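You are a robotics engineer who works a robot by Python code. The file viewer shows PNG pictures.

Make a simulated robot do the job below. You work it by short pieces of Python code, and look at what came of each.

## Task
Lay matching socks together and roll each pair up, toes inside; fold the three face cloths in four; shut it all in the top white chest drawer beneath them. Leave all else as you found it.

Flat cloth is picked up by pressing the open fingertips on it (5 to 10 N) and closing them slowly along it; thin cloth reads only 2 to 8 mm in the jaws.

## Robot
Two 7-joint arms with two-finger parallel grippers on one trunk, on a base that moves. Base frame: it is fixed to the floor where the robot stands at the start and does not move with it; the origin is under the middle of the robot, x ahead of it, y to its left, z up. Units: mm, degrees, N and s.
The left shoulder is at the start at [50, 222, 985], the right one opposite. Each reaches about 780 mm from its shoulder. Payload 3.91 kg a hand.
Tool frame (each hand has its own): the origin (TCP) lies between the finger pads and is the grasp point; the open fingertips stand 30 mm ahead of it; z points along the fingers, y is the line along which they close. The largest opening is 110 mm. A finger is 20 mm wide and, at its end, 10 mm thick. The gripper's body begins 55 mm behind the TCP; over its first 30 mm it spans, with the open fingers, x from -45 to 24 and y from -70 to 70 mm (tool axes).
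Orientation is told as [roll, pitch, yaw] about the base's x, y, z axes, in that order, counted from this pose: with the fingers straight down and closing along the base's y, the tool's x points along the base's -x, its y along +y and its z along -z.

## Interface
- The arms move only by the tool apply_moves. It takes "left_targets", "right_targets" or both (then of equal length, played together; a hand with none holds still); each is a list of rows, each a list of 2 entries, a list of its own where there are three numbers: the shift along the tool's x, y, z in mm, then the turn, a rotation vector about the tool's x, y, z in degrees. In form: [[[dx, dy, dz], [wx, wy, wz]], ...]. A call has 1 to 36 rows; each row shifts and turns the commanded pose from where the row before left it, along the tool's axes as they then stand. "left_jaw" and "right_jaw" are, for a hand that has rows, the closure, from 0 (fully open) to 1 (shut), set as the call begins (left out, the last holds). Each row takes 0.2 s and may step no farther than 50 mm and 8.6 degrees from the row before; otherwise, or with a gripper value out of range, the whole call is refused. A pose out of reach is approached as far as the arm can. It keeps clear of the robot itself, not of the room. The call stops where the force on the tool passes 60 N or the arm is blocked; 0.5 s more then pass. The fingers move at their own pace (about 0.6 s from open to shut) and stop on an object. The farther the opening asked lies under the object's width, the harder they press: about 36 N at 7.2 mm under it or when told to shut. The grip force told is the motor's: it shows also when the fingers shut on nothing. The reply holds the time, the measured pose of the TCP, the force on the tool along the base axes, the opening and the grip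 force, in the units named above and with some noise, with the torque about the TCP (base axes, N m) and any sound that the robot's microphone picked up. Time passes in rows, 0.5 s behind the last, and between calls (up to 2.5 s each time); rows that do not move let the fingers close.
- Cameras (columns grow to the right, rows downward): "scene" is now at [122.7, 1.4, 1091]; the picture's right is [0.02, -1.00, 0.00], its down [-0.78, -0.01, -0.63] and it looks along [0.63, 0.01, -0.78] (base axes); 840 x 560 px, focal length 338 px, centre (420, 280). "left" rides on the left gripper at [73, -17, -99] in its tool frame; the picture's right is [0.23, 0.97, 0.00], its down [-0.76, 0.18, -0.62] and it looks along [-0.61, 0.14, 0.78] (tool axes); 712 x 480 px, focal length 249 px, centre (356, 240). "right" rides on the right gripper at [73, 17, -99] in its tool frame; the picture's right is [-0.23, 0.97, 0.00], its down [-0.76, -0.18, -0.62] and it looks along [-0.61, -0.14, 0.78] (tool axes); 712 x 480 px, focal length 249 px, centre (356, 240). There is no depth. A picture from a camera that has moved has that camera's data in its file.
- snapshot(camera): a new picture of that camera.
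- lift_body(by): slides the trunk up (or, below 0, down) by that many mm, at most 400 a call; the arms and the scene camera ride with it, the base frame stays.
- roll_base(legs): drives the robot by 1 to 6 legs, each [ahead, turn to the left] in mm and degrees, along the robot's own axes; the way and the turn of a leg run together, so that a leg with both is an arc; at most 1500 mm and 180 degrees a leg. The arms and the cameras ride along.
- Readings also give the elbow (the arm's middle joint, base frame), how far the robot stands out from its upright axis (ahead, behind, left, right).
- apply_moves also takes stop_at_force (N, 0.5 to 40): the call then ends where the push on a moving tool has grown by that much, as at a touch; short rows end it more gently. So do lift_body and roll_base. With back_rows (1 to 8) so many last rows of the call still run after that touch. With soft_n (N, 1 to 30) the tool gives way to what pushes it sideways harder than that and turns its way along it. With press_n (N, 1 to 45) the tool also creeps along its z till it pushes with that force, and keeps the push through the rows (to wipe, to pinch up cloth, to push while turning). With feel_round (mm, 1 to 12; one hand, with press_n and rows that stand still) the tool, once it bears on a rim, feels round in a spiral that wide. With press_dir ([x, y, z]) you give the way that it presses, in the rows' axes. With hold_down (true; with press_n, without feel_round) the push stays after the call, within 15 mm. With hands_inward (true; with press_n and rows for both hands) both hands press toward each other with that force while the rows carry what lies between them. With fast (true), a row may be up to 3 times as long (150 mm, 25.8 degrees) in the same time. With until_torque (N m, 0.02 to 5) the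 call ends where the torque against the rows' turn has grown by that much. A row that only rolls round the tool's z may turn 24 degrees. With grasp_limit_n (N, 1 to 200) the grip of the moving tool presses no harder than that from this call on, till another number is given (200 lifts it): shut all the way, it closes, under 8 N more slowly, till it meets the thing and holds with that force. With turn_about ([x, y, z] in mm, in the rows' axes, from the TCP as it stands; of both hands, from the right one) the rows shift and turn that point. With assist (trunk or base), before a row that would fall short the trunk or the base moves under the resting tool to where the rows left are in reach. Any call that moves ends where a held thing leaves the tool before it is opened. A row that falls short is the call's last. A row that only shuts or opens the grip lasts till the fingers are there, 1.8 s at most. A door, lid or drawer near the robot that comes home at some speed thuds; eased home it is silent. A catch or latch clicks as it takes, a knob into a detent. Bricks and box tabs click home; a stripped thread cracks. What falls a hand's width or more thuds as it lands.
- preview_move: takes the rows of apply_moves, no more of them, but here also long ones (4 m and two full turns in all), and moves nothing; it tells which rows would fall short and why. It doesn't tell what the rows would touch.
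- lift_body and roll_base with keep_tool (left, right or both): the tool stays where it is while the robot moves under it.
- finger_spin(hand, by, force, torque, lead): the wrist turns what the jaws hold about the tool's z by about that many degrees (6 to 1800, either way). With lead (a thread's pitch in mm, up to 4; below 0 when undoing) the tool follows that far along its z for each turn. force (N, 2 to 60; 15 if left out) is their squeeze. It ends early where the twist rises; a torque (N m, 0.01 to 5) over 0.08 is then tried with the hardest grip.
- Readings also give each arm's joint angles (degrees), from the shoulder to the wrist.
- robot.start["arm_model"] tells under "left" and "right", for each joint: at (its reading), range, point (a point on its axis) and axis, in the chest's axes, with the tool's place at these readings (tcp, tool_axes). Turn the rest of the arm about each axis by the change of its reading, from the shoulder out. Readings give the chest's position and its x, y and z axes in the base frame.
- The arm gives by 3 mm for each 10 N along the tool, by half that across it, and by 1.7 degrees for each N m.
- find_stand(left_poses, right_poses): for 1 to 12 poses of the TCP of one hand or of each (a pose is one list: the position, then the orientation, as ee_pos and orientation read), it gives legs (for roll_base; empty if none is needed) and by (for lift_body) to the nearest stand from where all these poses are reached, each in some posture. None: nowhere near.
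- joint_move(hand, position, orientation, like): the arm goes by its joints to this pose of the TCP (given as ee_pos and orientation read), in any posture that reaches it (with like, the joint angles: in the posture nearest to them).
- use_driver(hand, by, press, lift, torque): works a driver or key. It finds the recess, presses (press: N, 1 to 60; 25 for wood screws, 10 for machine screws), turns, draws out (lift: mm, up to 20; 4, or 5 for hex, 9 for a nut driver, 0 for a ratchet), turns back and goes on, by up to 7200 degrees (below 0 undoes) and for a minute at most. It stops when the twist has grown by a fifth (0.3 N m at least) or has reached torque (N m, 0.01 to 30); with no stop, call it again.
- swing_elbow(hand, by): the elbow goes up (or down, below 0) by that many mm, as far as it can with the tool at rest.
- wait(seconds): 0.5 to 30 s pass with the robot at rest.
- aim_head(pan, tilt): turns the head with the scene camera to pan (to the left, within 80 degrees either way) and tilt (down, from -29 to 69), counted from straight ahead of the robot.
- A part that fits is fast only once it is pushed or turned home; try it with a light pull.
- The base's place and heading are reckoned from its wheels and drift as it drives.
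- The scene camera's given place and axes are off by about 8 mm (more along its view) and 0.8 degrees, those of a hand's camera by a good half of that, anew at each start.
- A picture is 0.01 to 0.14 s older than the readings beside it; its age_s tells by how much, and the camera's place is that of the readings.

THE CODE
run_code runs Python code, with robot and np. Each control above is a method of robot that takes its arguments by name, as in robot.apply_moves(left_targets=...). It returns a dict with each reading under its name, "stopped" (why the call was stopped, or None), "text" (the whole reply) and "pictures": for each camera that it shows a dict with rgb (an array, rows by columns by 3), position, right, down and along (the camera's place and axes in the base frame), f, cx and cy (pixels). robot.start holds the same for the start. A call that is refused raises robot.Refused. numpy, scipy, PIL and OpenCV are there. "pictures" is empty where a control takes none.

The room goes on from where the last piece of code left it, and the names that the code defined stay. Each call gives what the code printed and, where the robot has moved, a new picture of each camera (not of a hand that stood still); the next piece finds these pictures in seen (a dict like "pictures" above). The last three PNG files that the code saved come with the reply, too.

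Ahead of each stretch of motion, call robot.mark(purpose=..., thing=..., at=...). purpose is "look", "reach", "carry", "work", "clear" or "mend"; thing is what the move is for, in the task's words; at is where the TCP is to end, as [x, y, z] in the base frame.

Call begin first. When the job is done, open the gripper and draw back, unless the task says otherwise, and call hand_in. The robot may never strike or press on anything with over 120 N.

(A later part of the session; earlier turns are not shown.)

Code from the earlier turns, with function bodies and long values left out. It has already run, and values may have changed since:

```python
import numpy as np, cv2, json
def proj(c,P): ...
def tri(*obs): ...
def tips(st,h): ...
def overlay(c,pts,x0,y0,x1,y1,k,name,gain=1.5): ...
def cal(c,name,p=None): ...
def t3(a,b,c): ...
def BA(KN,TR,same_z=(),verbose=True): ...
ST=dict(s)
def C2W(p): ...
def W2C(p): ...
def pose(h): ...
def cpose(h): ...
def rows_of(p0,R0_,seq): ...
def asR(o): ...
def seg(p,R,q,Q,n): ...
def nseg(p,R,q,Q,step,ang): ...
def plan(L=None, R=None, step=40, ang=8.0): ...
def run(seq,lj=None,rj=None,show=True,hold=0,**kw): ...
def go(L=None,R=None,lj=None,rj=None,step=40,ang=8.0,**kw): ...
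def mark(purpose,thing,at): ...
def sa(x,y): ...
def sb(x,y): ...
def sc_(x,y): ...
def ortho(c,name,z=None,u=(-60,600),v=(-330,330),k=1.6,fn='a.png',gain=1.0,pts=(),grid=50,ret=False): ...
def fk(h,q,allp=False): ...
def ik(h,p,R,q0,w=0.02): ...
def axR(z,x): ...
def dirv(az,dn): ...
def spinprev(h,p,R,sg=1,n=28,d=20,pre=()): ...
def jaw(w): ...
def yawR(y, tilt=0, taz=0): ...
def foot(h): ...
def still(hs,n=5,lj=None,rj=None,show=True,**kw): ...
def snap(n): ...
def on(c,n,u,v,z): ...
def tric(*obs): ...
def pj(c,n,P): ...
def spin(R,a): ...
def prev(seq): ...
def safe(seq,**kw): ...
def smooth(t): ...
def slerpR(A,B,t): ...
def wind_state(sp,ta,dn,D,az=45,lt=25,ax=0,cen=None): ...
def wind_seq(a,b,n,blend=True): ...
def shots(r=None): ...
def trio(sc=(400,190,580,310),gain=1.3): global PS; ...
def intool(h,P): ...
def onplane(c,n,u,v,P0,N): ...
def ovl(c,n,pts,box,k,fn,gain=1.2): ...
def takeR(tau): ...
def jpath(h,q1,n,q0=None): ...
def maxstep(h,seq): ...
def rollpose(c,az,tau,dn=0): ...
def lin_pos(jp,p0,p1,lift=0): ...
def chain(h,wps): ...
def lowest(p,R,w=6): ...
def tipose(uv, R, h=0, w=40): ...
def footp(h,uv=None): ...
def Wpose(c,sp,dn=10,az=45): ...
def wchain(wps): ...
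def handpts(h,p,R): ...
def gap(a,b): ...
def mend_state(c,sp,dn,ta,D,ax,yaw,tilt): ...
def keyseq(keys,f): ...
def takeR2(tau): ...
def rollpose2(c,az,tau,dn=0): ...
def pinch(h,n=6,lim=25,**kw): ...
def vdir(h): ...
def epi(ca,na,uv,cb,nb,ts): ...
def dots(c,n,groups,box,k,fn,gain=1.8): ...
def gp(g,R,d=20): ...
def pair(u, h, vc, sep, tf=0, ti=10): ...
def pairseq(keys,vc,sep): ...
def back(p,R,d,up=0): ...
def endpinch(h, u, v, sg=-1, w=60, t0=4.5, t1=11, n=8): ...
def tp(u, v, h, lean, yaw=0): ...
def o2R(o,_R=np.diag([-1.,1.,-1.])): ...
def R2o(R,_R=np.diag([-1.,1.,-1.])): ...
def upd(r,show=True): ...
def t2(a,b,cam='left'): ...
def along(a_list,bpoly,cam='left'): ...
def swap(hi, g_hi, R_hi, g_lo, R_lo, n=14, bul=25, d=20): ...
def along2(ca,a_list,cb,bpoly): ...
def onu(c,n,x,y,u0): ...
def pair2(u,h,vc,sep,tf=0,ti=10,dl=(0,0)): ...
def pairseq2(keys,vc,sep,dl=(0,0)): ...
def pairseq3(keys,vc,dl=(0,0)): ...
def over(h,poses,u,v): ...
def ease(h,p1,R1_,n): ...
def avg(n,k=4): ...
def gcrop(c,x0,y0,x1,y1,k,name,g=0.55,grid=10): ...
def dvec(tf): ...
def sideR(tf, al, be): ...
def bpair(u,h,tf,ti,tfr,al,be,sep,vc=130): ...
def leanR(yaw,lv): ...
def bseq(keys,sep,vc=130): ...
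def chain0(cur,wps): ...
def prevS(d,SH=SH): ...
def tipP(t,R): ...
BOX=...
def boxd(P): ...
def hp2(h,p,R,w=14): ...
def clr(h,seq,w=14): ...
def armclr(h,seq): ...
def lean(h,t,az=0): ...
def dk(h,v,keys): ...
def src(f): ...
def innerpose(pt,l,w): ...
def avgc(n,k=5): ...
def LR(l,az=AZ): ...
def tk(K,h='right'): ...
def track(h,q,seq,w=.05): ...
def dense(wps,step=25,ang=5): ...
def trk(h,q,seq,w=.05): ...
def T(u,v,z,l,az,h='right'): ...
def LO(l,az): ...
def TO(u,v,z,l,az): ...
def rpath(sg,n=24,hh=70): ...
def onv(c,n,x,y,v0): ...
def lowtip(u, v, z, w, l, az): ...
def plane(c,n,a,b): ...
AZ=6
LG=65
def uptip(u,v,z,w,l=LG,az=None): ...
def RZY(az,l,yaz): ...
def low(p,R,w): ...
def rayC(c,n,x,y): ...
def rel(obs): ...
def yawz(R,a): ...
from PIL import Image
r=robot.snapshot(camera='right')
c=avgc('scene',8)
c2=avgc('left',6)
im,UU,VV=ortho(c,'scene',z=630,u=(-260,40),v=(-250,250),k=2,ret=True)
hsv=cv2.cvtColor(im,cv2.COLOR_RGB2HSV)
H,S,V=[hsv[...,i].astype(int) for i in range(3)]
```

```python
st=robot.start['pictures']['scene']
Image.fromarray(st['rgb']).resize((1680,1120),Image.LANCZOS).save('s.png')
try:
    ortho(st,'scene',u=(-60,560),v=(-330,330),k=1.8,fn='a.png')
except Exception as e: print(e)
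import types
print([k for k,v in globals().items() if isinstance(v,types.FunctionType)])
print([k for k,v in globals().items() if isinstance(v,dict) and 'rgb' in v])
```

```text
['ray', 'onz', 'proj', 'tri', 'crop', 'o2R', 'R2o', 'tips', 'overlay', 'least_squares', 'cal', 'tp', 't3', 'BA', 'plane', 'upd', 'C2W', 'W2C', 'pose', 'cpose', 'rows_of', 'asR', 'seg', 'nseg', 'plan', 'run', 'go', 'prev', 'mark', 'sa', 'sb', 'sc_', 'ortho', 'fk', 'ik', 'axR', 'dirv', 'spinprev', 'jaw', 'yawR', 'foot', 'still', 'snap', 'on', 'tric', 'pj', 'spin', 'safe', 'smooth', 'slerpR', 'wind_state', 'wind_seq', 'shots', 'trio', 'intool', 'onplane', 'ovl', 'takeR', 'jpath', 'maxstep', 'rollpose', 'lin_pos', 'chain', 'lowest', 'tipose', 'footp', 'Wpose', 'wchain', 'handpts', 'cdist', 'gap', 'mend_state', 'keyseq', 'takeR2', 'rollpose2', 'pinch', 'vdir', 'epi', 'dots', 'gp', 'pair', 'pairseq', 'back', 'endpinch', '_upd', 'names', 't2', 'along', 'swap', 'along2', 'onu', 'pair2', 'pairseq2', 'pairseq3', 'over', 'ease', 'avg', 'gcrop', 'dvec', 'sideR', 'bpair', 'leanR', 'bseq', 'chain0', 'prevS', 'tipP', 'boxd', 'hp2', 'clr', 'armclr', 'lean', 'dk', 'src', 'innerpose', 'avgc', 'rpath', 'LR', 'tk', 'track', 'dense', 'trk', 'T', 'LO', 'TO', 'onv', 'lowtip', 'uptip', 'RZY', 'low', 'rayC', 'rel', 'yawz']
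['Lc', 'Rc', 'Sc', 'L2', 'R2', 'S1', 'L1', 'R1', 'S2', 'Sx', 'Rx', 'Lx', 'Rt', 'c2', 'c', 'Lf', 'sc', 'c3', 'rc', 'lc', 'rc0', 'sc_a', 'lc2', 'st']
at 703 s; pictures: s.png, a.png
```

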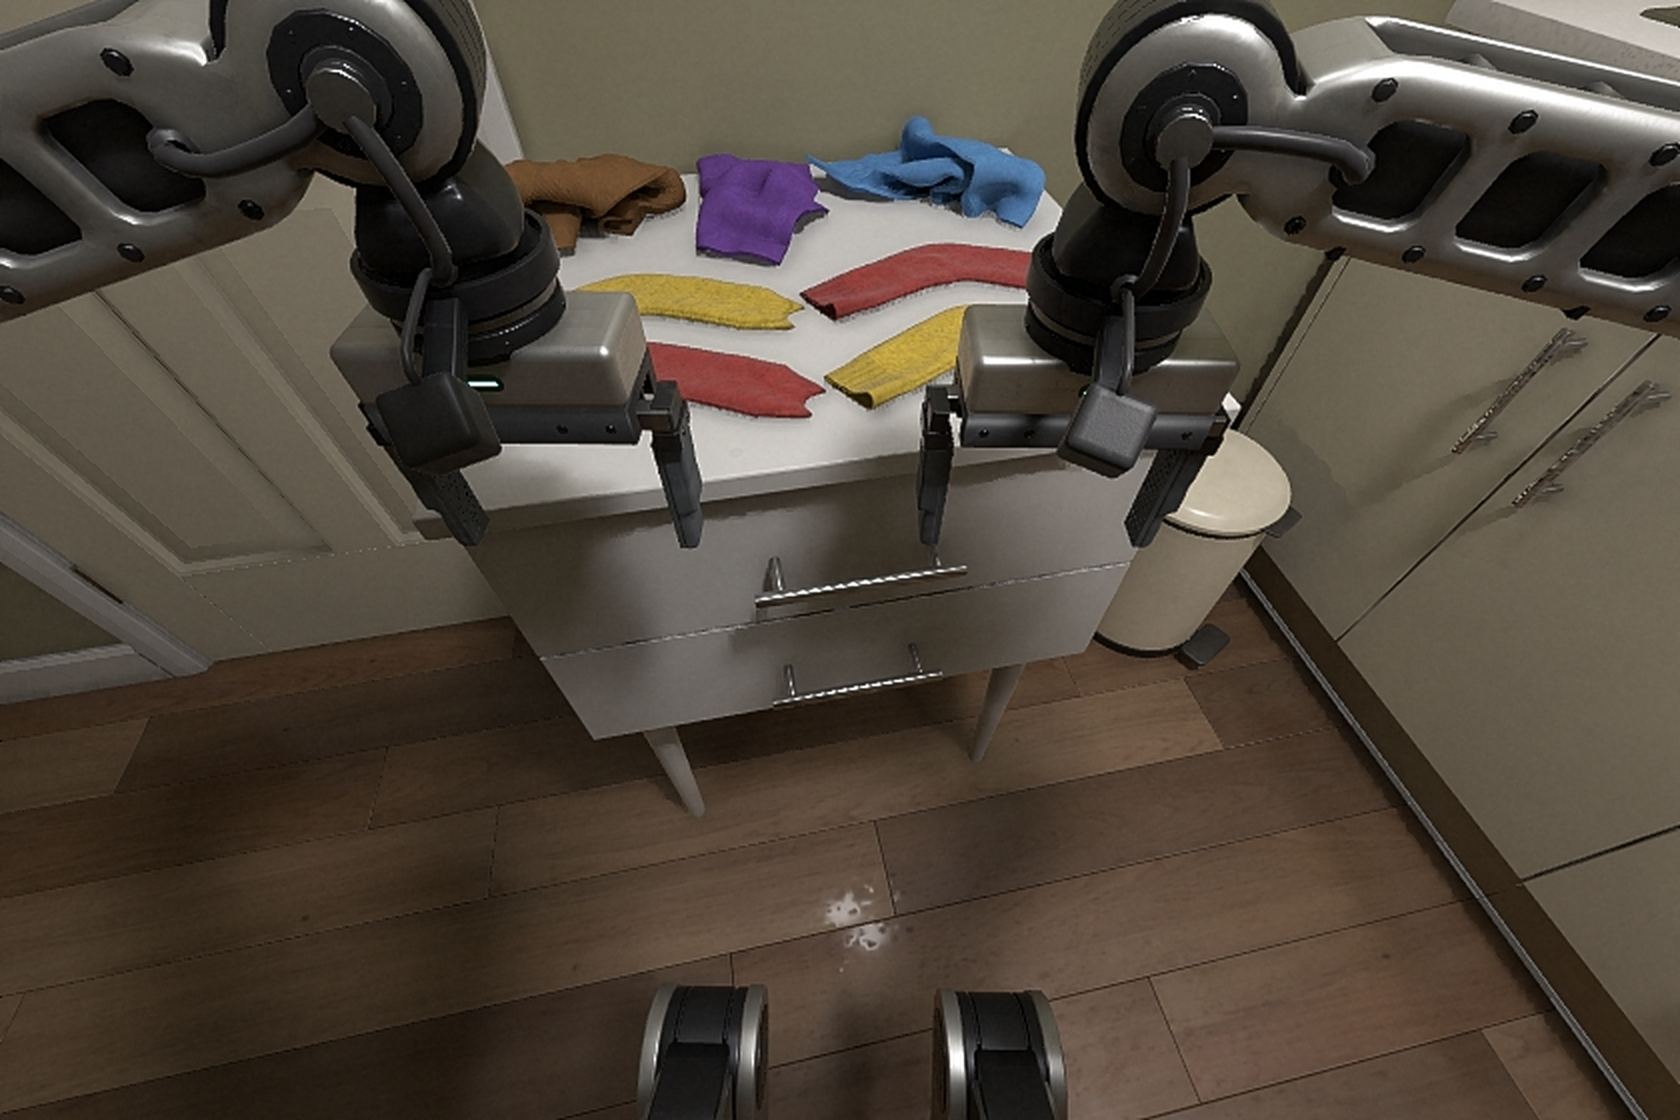

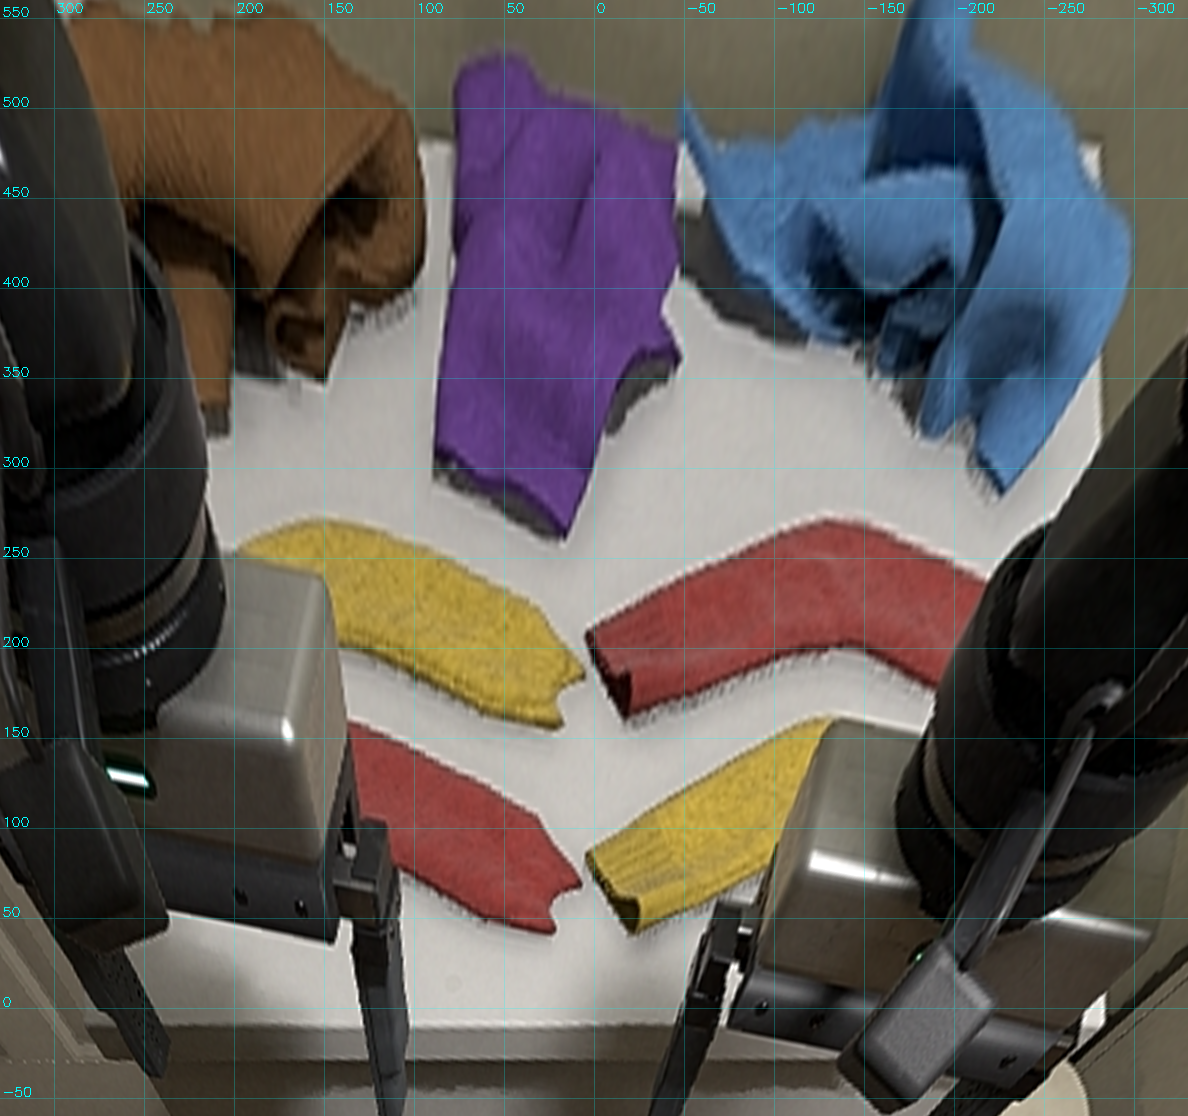

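```python
import linecache
ks=[k for k in linecache.cache if k.startswith('code')]
print(len(ks),ks[0])
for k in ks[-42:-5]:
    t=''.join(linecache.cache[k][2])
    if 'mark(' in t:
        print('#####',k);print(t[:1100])
```

```text
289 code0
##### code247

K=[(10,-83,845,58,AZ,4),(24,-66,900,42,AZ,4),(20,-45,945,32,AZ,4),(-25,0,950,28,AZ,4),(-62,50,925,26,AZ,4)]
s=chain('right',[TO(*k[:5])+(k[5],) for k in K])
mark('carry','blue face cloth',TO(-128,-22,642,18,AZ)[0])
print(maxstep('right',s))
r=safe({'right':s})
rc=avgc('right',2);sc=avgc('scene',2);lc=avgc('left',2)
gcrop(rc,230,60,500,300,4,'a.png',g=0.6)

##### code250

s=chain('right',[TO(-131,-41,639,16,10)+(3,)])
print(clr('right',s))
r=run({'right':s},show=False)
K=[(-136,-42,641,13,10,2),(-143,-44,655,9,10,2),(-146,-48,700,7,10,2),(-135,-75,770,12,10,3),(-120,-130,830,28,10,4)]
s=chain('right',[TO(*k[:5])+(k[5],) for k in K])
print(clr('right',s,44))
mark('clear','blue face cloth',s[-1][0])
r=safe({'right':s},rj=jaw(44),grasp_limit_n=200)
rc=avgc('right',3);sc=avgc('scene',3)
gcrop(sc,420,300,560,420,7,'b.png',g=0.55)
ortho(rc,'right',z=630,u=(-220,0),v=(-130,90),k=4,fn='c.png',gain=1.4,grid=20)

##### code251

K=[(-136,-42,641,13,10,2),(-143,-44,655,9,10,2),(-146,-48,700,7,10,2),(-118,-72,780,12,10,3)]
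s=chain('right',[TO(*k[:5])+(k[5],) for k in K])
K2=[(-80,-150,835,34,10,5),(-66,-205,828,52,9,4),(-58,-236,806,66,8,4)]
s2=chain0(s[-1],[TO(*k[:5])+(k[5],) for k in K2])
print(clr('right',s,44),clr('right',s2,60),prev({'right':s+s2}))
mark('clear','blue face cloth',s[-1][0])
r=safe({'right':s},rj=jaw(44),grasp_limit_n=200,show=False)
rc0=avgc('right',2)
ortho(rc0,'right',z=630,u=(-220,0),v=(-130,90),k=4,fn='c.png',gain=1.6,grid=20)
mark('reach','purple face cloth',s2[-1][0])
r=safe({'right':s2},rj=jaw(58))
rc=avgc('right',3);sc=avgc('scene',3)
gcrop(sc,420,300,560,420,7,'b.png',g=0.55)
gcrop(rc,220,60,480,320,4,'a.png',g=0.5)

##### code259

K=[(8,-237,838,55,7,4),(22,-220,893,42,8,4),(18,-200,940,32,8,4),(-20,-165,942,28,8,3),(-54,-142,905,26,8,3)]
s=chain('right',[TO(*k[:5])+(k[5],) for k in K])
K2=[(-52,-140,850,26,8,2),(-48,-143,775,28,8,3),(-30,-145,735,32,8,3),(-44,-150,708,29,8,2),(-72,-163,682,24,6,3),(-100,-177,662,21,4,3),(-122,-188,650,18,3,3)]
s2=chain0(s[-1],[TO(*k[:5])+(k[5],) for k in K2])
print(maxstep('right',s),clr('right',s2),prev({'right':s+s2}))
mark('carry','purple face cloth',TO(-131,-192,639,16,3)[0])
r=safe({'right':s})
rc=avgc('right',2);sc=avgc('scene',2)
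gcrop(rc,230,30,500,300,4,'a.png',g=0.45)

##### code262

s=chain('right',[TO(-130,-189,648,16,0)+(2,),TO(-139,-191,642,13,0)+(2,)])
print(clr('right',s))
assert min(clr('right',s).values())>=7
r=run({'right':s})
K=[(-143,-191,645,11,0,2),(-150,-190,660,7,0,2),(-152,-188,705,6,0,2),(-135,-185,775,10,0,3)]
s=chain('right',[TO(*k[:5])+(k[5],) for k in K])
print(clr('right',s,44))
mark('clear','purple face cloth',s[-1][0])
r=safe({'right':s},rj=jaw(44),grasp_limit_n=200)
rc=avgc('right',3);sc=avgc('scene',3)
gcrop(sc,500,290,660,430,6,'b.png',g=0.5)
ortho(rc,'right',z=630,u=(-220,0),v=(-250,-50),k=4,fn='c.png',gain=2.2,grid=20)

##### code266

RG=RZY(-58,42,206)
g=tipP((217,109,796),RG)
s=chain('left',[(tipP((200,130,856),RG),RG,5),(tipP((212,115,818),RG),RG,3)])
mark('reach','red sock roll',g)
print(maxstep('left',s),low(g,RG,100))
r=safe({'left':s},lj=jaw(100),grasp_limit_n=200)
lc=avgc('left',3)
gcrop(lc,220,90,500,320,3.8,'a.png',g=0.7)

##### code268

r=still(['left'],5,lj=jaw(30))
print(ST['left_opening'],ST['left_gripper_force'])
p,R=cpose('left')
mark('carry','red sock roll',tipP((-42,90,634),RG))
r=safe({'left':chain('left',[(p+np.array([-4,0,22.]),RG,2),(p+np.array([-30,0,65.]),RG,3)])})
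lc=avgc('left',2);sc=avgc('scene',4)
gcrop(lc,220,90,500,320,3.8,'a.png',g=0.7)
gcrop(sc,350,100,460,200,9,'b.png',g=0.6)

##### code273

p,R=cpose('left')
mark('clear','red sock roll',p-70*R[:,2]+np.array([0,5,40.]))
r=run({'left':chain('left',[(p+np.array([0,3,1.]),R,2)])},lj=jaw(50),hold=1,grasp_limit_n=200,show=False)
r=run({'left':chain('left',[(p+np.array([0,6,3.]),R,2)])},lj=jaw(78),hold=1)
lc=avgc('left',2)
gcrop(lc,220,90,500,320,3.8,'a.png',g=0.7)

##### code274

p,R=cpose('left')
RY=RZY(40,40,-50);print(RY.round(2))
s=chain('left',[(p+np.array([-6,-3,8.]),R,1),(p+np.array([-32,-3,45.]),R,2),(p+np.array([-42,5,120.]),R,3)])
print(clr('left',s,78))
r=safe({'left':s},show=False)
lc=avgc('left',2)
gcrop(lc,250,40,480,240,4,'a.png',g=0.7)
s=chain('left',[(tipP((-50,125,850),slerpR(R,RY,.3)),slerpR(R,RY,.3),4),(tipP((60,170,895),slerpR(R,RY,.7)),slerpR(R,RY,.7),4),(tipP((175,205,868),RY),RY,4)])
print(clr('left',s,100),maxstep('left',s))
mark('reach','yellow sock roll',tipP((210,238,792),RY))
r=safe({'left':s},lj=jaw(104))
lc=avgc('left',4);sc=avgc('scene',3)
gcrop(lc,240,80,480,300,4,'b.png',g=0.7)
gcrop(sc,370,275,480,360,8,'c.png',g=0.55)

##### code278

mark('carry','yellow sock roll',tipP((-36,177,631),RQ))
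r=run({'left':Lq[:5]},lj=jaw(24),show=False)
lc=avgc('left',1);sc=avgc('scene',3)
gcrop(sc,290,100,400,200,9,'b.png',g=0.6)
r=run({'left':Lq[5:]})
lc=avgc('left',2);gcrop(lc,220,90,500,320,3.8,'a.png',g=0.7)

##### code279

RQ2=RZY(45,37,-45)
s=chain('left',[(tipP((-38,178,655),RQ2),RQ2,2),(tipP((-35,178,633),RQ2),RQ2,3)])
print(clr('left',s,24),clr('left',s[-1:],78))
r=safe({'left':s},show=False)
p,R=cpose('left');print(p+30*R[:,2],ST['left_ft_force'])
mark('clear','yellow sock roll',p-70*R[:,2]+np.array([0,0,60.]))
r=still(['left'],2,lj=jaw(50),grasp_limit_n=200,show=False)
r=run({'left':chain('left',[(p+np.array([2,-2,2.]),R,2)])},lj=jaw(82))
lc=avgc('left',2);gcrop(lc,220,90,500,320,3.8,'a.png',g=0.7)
at 703 s; pictures: none, as the robot has not moved
```

```python
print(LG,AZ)
n=0
for k in ks[150:246]:
    t=''.join(linecache.cache[k][2])
    if 'mark(' in t and 'brown' in t and n<14000:
        t='\n'.join(l for l in t.split('\n') if l.strip() and not any(x in l for x in('gcrop','ortho(','avgc')))
        print('#####',k);print(t[:700]);n+=len(t[:700])
```

```text
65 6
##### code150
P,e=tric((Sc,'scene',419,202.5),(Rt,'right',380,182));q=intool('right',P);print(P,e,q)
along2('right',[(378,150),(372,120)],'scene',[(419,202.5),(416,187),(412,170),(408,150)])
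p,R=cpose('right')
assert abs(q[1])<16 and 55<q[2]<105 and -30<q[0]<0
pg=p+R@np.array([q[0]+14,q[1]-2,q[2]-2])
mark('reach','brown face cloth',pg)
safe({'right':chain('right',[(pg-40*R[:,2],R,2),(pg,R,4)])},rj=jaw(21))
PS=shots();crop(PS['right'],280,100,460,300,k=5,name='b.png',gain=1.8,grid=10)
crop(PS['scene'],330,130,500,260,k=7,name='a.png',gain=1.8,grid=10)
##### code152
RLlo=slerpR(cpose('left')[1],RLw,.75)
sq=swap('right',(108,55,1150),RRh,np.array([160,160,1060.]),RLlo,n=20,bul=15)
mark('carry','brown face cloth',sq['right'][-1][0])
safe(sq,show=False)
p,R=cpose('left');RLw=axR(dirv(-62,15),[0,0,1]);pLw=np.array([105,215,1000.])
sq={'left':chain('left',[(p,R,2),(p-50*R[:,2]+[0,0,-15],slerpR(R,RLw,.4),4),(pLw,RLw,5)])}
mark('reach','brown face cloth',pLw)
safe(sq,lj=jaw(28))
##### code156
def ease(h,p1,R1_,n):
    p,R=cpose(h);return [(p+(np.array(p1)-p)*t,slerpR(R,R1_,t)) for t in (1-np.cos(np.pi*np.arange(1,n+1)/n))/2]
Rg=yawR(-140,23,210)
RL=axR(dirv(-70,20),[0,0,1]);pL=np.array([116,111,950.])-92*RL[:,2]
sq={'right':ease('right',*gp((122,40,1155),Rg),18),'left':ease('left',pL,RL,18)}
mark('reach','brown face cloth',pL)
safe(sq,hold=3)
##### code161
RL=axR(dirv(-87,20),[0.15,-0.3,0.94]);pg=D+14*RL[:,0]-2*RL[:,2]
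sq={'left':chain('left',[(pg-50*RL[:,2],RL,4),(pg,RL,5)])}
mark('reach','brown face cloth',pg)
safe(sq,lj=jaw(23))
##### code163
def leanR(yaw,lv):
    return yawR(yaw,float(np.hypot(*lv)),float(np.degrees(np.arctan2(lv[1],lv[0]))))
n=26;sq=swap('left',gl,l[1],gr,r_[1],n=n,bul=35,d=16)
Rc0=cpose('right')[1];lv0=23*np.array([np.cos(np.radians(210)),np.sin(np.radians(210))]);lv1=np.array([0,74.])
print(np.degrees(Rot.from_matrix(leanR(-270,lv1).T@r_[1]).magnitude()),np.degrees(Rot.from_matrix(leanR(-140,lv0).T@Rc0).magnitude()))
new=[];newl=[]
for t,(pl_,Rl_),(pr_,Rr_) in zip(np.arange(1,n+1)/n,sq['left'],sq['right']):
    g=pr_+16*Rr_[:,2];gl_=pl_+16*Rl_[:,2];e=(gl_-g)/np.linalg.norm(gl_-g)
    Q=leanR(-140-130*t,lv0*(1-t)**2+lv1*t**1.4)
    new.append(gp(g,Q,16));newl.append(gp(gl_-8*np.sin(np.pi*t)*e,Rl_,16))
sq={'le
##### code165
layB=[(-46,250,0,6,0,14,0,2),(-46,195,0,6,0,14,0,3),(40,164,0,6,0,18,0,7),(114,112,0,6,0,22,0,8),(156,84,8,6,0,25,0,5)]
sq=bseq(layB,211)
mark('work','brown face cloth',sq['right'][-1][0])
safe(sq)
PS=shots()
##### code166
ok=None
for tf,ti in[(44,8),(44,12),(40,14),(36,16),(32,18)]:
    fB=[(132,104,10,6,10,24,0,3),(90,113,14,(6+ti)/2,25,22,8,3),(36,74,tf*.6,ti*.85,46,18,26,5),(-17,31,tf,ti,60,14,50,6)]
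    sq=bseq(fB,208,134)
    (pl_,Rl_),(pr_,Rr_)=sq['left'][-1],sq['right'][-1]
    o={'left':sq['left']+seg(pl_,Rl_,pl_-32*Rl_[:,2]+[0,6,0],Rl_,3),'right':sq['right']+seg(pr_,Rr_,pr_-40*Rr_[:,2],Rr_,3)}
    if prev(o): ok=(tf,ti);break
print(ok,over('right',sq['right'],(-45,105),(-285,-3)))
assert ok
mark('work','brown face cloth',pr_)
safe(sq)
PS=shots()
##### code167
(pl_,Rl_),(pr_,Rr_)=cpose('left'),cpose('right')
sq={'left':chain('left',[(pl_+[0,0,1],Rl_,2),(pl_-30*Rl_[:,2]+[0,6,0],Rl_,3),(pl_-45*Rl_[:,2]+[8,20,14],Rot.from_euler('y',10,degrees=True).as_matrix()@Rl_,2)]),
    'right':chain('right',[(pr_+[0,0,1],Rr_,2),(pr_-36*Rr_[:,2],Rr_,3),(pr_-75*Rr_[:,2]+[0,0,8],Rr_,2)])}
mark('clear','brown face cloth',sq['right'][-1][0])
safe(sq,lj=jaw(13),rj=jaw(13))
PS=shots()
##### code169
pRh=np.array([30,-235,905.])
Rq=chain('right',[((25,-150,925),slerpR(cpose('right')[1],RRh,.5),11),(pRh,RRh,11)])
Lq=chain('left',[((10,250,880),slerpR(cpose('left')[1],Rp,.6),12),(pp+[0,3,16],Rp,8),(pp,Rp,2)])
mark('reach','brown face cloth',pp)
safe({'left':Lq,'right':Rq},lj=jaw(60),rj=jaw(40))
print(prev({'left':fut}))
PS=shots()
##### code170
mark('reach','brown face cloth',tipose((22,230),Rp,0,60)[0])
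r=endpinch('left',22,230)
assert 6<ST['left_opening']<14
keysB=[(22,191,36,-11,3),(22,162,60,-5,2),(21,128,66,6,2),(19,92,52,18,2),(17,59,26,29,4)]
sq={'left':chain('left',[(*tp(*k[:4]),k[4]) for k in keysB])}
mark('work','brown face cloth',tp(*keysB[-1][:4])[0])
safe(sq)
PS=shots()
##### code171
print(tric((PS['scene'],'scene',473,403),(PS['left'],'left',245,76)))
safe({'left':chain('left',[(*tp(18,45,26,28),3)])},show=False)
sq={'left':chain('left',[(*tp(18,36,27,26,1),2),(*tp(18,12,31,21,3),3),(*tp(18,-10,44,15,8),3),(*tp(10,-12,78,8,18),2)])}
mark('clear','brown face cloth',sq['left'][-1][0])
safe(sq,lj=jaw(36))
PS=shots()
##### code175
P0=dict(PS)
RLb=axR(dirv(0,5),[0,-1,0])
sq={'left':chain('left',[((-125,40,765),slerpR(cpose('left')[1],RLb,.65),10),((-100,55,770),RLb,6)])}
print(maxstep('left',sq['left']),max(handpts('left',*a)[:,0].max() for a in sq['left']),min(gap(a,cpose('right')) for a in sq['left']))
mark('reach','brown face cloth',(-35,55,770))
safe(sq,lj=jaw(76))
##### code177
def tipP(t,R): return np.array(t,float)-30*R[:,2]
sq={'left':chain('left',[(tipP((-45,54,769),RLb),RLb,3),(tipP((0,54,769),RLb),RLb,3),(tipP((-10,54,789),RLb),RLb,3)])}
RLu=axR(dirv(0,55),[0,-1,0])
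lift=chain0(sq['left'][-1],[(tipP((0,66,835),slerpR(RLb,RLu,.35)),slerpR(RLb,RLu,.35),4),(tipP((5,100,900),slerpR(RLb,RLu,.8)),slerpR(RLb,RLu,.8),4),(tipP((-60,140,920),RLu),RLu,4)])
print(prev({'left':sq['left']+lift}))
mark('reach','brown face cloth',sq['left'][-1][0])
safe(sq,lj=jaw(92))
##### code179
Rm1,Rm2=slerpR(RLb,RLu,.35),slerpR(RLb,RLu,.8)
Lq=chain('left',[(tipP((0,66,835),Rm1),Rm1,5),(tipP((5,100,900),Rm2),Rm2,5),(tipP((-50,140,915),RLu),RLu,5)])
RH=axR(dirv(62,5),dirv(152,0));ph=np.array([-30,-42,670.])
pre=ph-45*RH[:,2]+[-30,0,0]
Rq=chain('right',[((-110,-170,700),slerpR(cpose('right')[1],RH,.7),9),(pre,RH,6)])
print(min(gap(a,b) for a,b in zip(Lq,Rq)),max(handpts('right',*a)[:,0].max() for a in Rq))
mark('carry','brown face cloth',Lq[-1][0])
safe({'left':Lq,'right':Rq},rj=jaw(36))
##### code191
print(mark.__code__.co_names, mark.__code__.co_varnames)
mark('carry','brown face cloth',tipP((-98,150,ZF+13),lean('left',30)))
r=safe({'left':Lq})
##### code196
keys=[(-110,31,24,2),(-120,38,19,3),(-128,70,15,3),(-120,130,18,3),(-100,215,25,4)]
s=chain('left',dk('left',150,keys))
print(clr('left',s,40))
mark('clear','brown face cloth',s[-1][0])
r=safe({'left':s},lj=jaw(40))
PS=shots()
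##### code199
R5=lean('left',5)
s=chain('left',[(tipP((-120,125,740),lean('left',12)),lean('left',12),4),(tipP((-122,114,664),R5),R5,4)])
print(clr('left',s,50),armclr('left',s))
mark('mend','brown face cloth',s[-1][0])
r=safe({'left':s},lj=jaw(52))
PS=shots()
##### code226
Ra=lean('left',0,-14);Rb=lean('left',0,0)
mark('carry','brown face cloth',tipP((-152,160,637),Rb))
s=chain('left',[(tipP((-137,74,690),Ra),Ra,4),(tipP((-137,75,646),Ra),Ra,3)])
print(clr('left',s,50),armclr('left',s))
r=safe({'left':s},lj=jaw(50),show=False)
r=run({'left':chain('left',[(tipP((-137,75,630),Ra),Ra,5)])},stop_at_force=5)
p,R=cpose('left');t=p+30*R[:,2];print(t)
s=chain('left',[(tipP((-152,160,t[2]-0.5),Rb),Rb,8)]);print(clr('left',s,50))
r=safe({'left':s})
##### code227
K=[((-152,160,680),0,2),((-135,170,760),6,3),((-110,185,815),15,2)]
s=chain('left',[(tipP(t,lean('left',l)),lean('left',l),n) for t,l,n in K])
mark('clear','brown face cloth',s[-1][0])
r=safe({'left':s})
at 703 s; pictures: none, as the robot has not moved
```

```python
RB=LR(40,90);print(RB.round(2))
def LT(u,v,z,w,R=RB): # pose from lower finger's inner tip edge middle
    return (np.array([u,v,z],float)-R@np.array([0,-w/2,30.]),R)
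p0,R0=cpose('right')
pre=LT(-96,88,655,40)
Rm=slerpR(R0,RB,.5);Rm2=slerpR(R0,RB,.85)
s=chain('right',[(tipP((-135,-70,775),Rm),Rm,7),(tipP((-110,50,725),Rm2),Rm2,5),(*pre,4)])
print(maxstep('right',s),clr('right',s,44),armclr('right',s))
s2=chain0(s[-1],[(*LT(-96,108,627.5,40),3),(*LT(-96,121,627.5,40),2),(*LT(-96,121,628,6),3),(*LT(-118,108,642,6),5)])
print(clr('right',s2,40),armclr('right',s+s2),prev({'right':s+s2}))
for a,w in zip(s2[2::2],[40,40,20,6,6,6]):
    P=hp2('right',*a,w);b=P[:432];print(low(*a,w).round(1),b[b[:,2].argmin()].round())
print(min(gap(cpose('left'),a) for a in s+s2))
c=avgc('scene',6);lc=avgc('left',6)
gcrop(c,370,335,450,440,10,'a.png',g=0.6)
gcrop(lc,370,200,450,290,11,'b.png',g=0.7)
```

```text
[[-1.   0.   0. ]
 [ 0.   0.8  0.6]
 [ 0.   0.6 -0.8]]
(np.float64(25.417233174976463), np.float64(7.158368421228134)) {'panel': 66, 'fwall': 61, 'lwall': 100, 'rwall': 73, 'slab': 37, 'handle': 109} (106, array([ 58.,  33., -90.,  98.,  82., -42.,  56.]), array([-218., -290.,  908.]))
{'panel': 46, 'fwall': 33, 'lwall': 68, 'rwall': 164, 'slab': 43, 'handle': 77} (91, array([ 55.,  33., -92.,  99.,  77., -39.,  59.]), array([-225., -286.,  895.])) True
621.1 [-51.  15. 660.]
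621.1 [-51.  28. 660.]
620.5 [-51.  19. 654.]
624.4 [-55.  12. 653.]
630.0 [-64.   7. 658.]
635.6 [-73.   2. 664.]
150.16130845220638
at 703 s; pictures: scene, a.png, b.png
```

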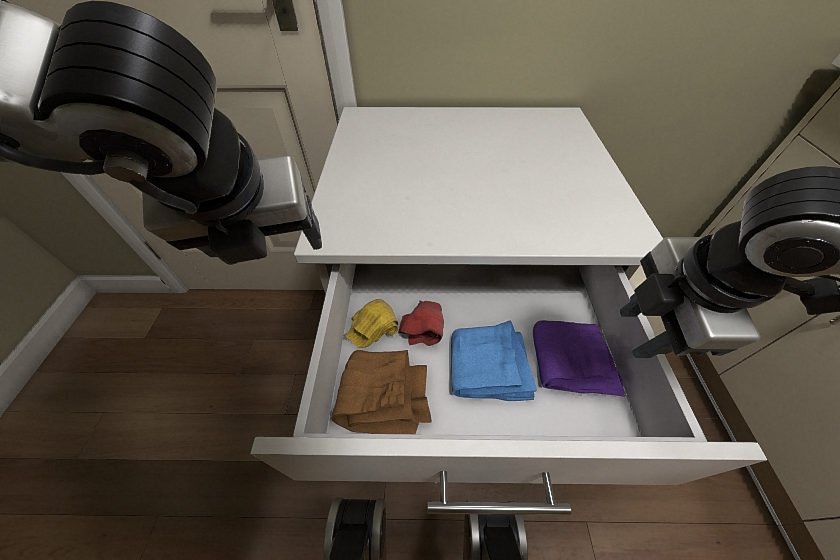

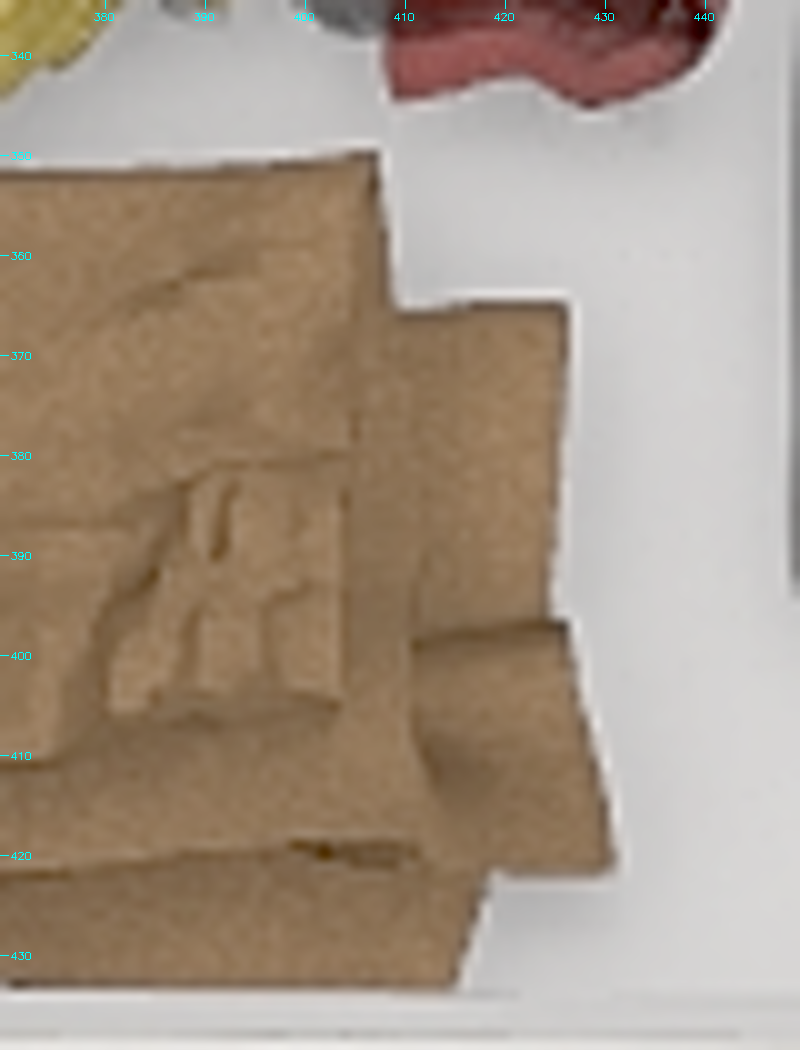

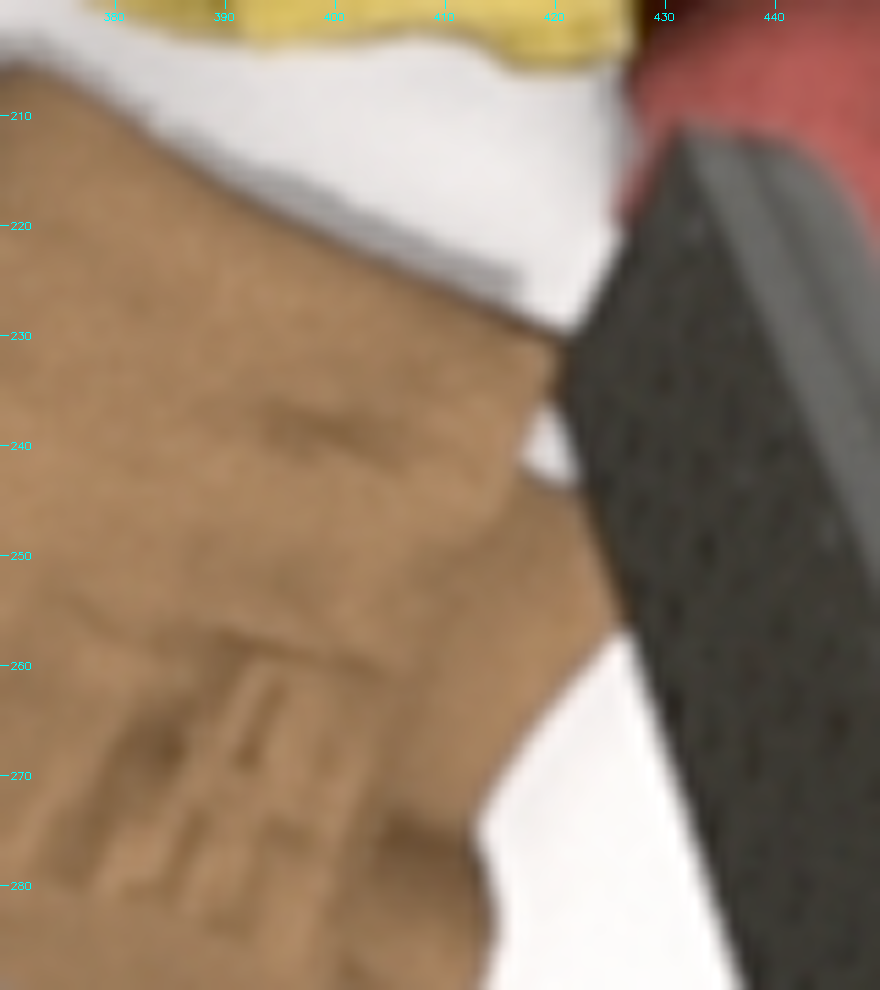

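```python
mark('mend','brown face cloth',LT(-96,121,627.5,40)[0])
r=safe({'right':s},rj=jaw(40))
print(ST['right_opening'])
rc=avgc('right',4);sc=avgc('scene',4);lc=avgc('left',4)
gcrop(rc,200,60,500,320,3.6,'a.png',g=0.6)
gcrop(sc,330,290,480,440,6,'b.png',g=0.6)
```

```text
t 706.9 stopped None
  left c [-102.5  250.9  907. ] o [  -0.1   25.2 -165.1] F [1.5, -1.9, -0.1] open 81.6 gf 0.0 q [112, 48, -105, 134, -103, 86, 101]
  right c [-94.6  83.6 690.3] o [39.7  0.2 -0.3] F [0.7, -1.5, -1.6] open 40.1 gf 0.1 q [59, 33, -90, 98, 82, -42, 57]
40.1
at 707 s; pictures: scene, right, a.png, b.png
```

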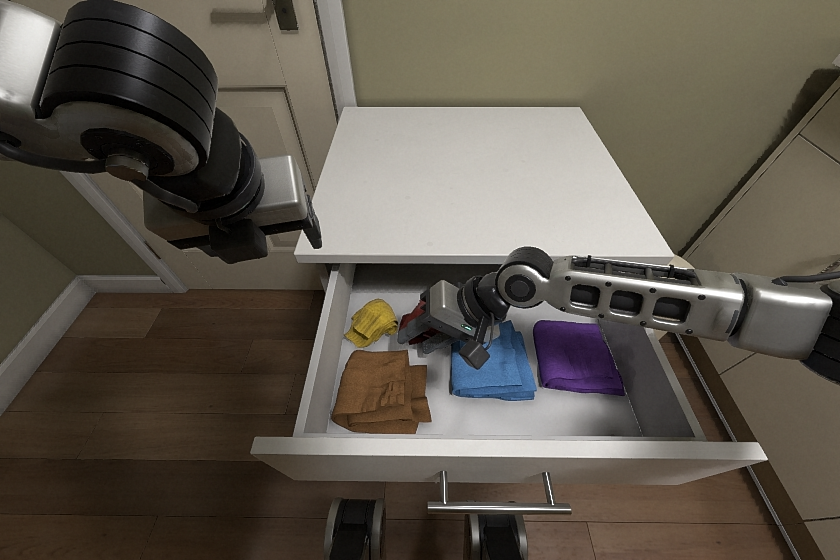

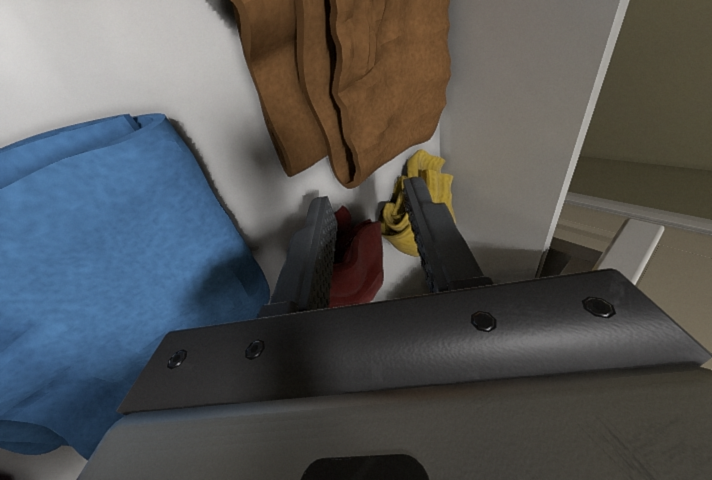

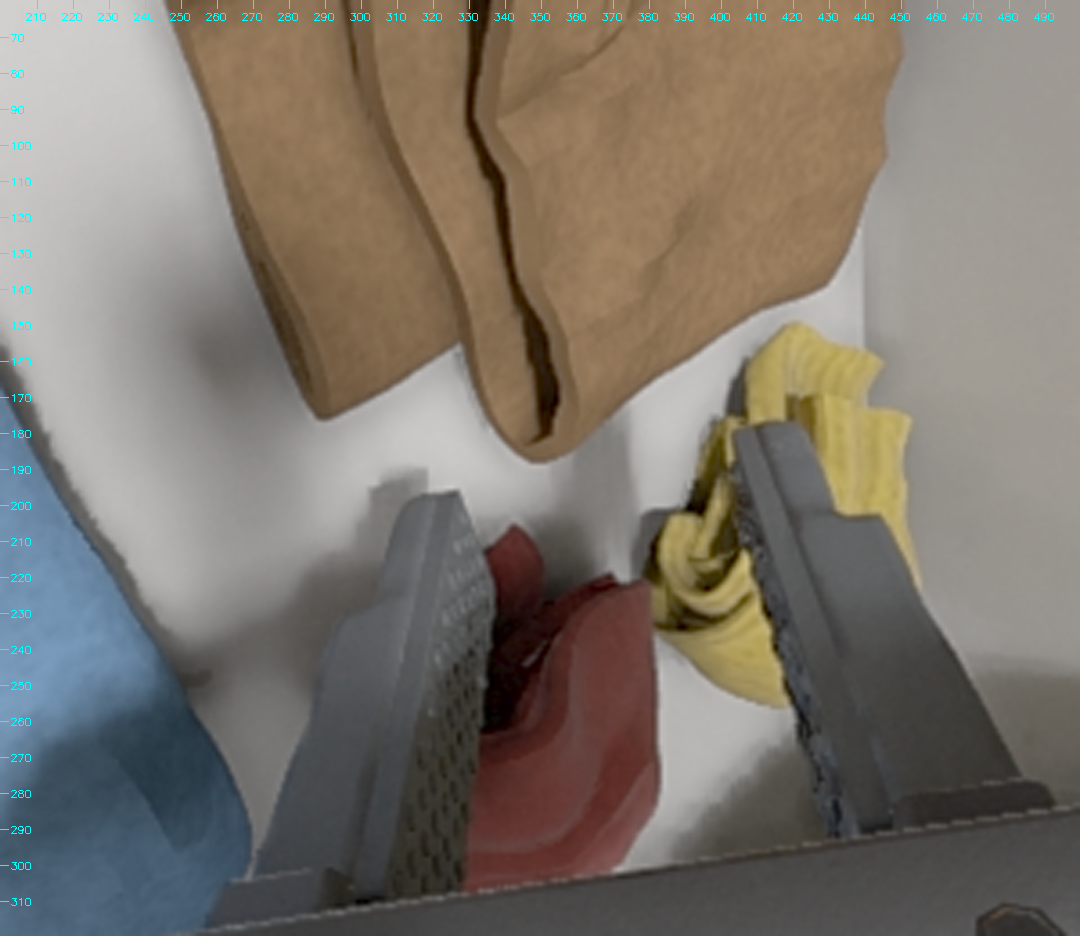

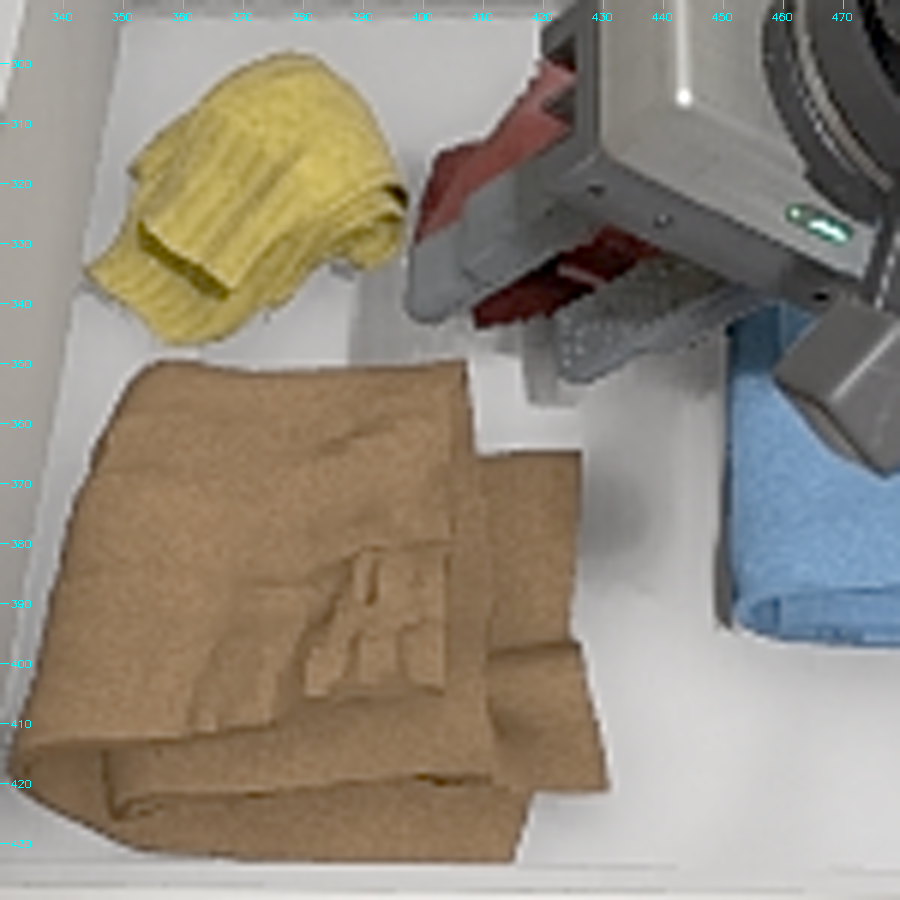

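```python
print('upper corner',tric((rc,'right',350,188),(sc,'scene',407,349.8)))
print('lower corner',tric((rc,'right',290,176),(sc,'scene',426.3,364.7)))
print('crossing on L2 edge',on(rc,'right',328,155,628),on(rc,'right',328,155,632))
for px in [(330,165),(334,175),(340,184),(358,165),(355,150)]:
    print(px,onv(rc,'right',*px,110).round(1),onv(rc,'right',*px,114).round(1))
p,R=cpose('right')
for sy in(-20,20):
    P=p+R@np.array([10,sy,30.]);print(P.round(1),pj(rc,'right',P).round(1),pj(sc,'scene',P).round(1))
print('tip tri',tric((rc,'right',327,196.5),(sc,'scene',423,352.5)))
for v in(105,112,121):
    print(v,[pj(rc,'right',np.array([u,v,627.5])).round() for u in(-106,-86)])
```

```text
upper corner (array([-89.1, 114.3, 633.7]), [0.0, 0.0])
lower corner (array([-112.3,   81.5,  625.9]), [0.2, 0.2])
crossing on L2 edge [-113.8  108.9  628. ] [-115.3  106.8  632. ]
(330, 165) [-106.1  110.   624.5] [-103.1  114.   617.1]
(334, 175) [-99.2 110.  625.6] [-95.8 114.  618.3]
(340, 184) [-93.5 110.  629.8] [-89.7 114.  622.7]
(358, 165) [-111.4  110.   655.6] [-108.6  114.   649.9]
(355, 150) [-120.   110.   656.3] [-117.6  114.   650.5]
[-104.7   87.4  654.5] [328.4 194.2] [422.8 352.6]
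[-104.4  118.2  680. ] [402.6 178.2] [403.  344.7]
tip tri (array([-103.2,   87.1,  652.5]), [0.2, 0.2])
105 [array([326., 169.]), array([335., 196.])]
112 [array([335., 165.]), array([343., 192.])]
121 [array([346., 159.]), array([353., 186.])]
at 707 s; pictures: none, as the robot has not moved
```

```python
RB2=LR(36,90)
a1=LT(-94.5,100,627,40,RB2);a2=LT(-95,121,626,40,RB2)
print(low(*a1,40),low(*a2,40))
s=chain('right',[(*a1,3),(*a2,3)])
r=safe({'right':s})
rc=avgc('right',3);sc=avgc('scene',3)
gcrop(rc,240,90,460,300,4.6,'a.png',g=0.6)
gcrop(sc,330,290,480,440,6,'b.png',g=0.6)
```

```text
621.1221474770753 620.1221474770753
t 708.5 stopped None
  left c [-102.7  250.6  907.1] o [  -0.2   25.2 -165.1] F [1.3, -1.6, 0.2] open 81.6 gf 0.0 q [112, 48, -105, 134, -103, 86, 101]
  right c [-95.  117.3 663.7] o [35.5 -0.3  0.1] F [0.5, -6.5, 4.6] open 40.3 gf 0.9 q [58, 25, -92, 92, 76, -44, 62]
at 709 s; pictures: scene, right, a.png, b.png
```

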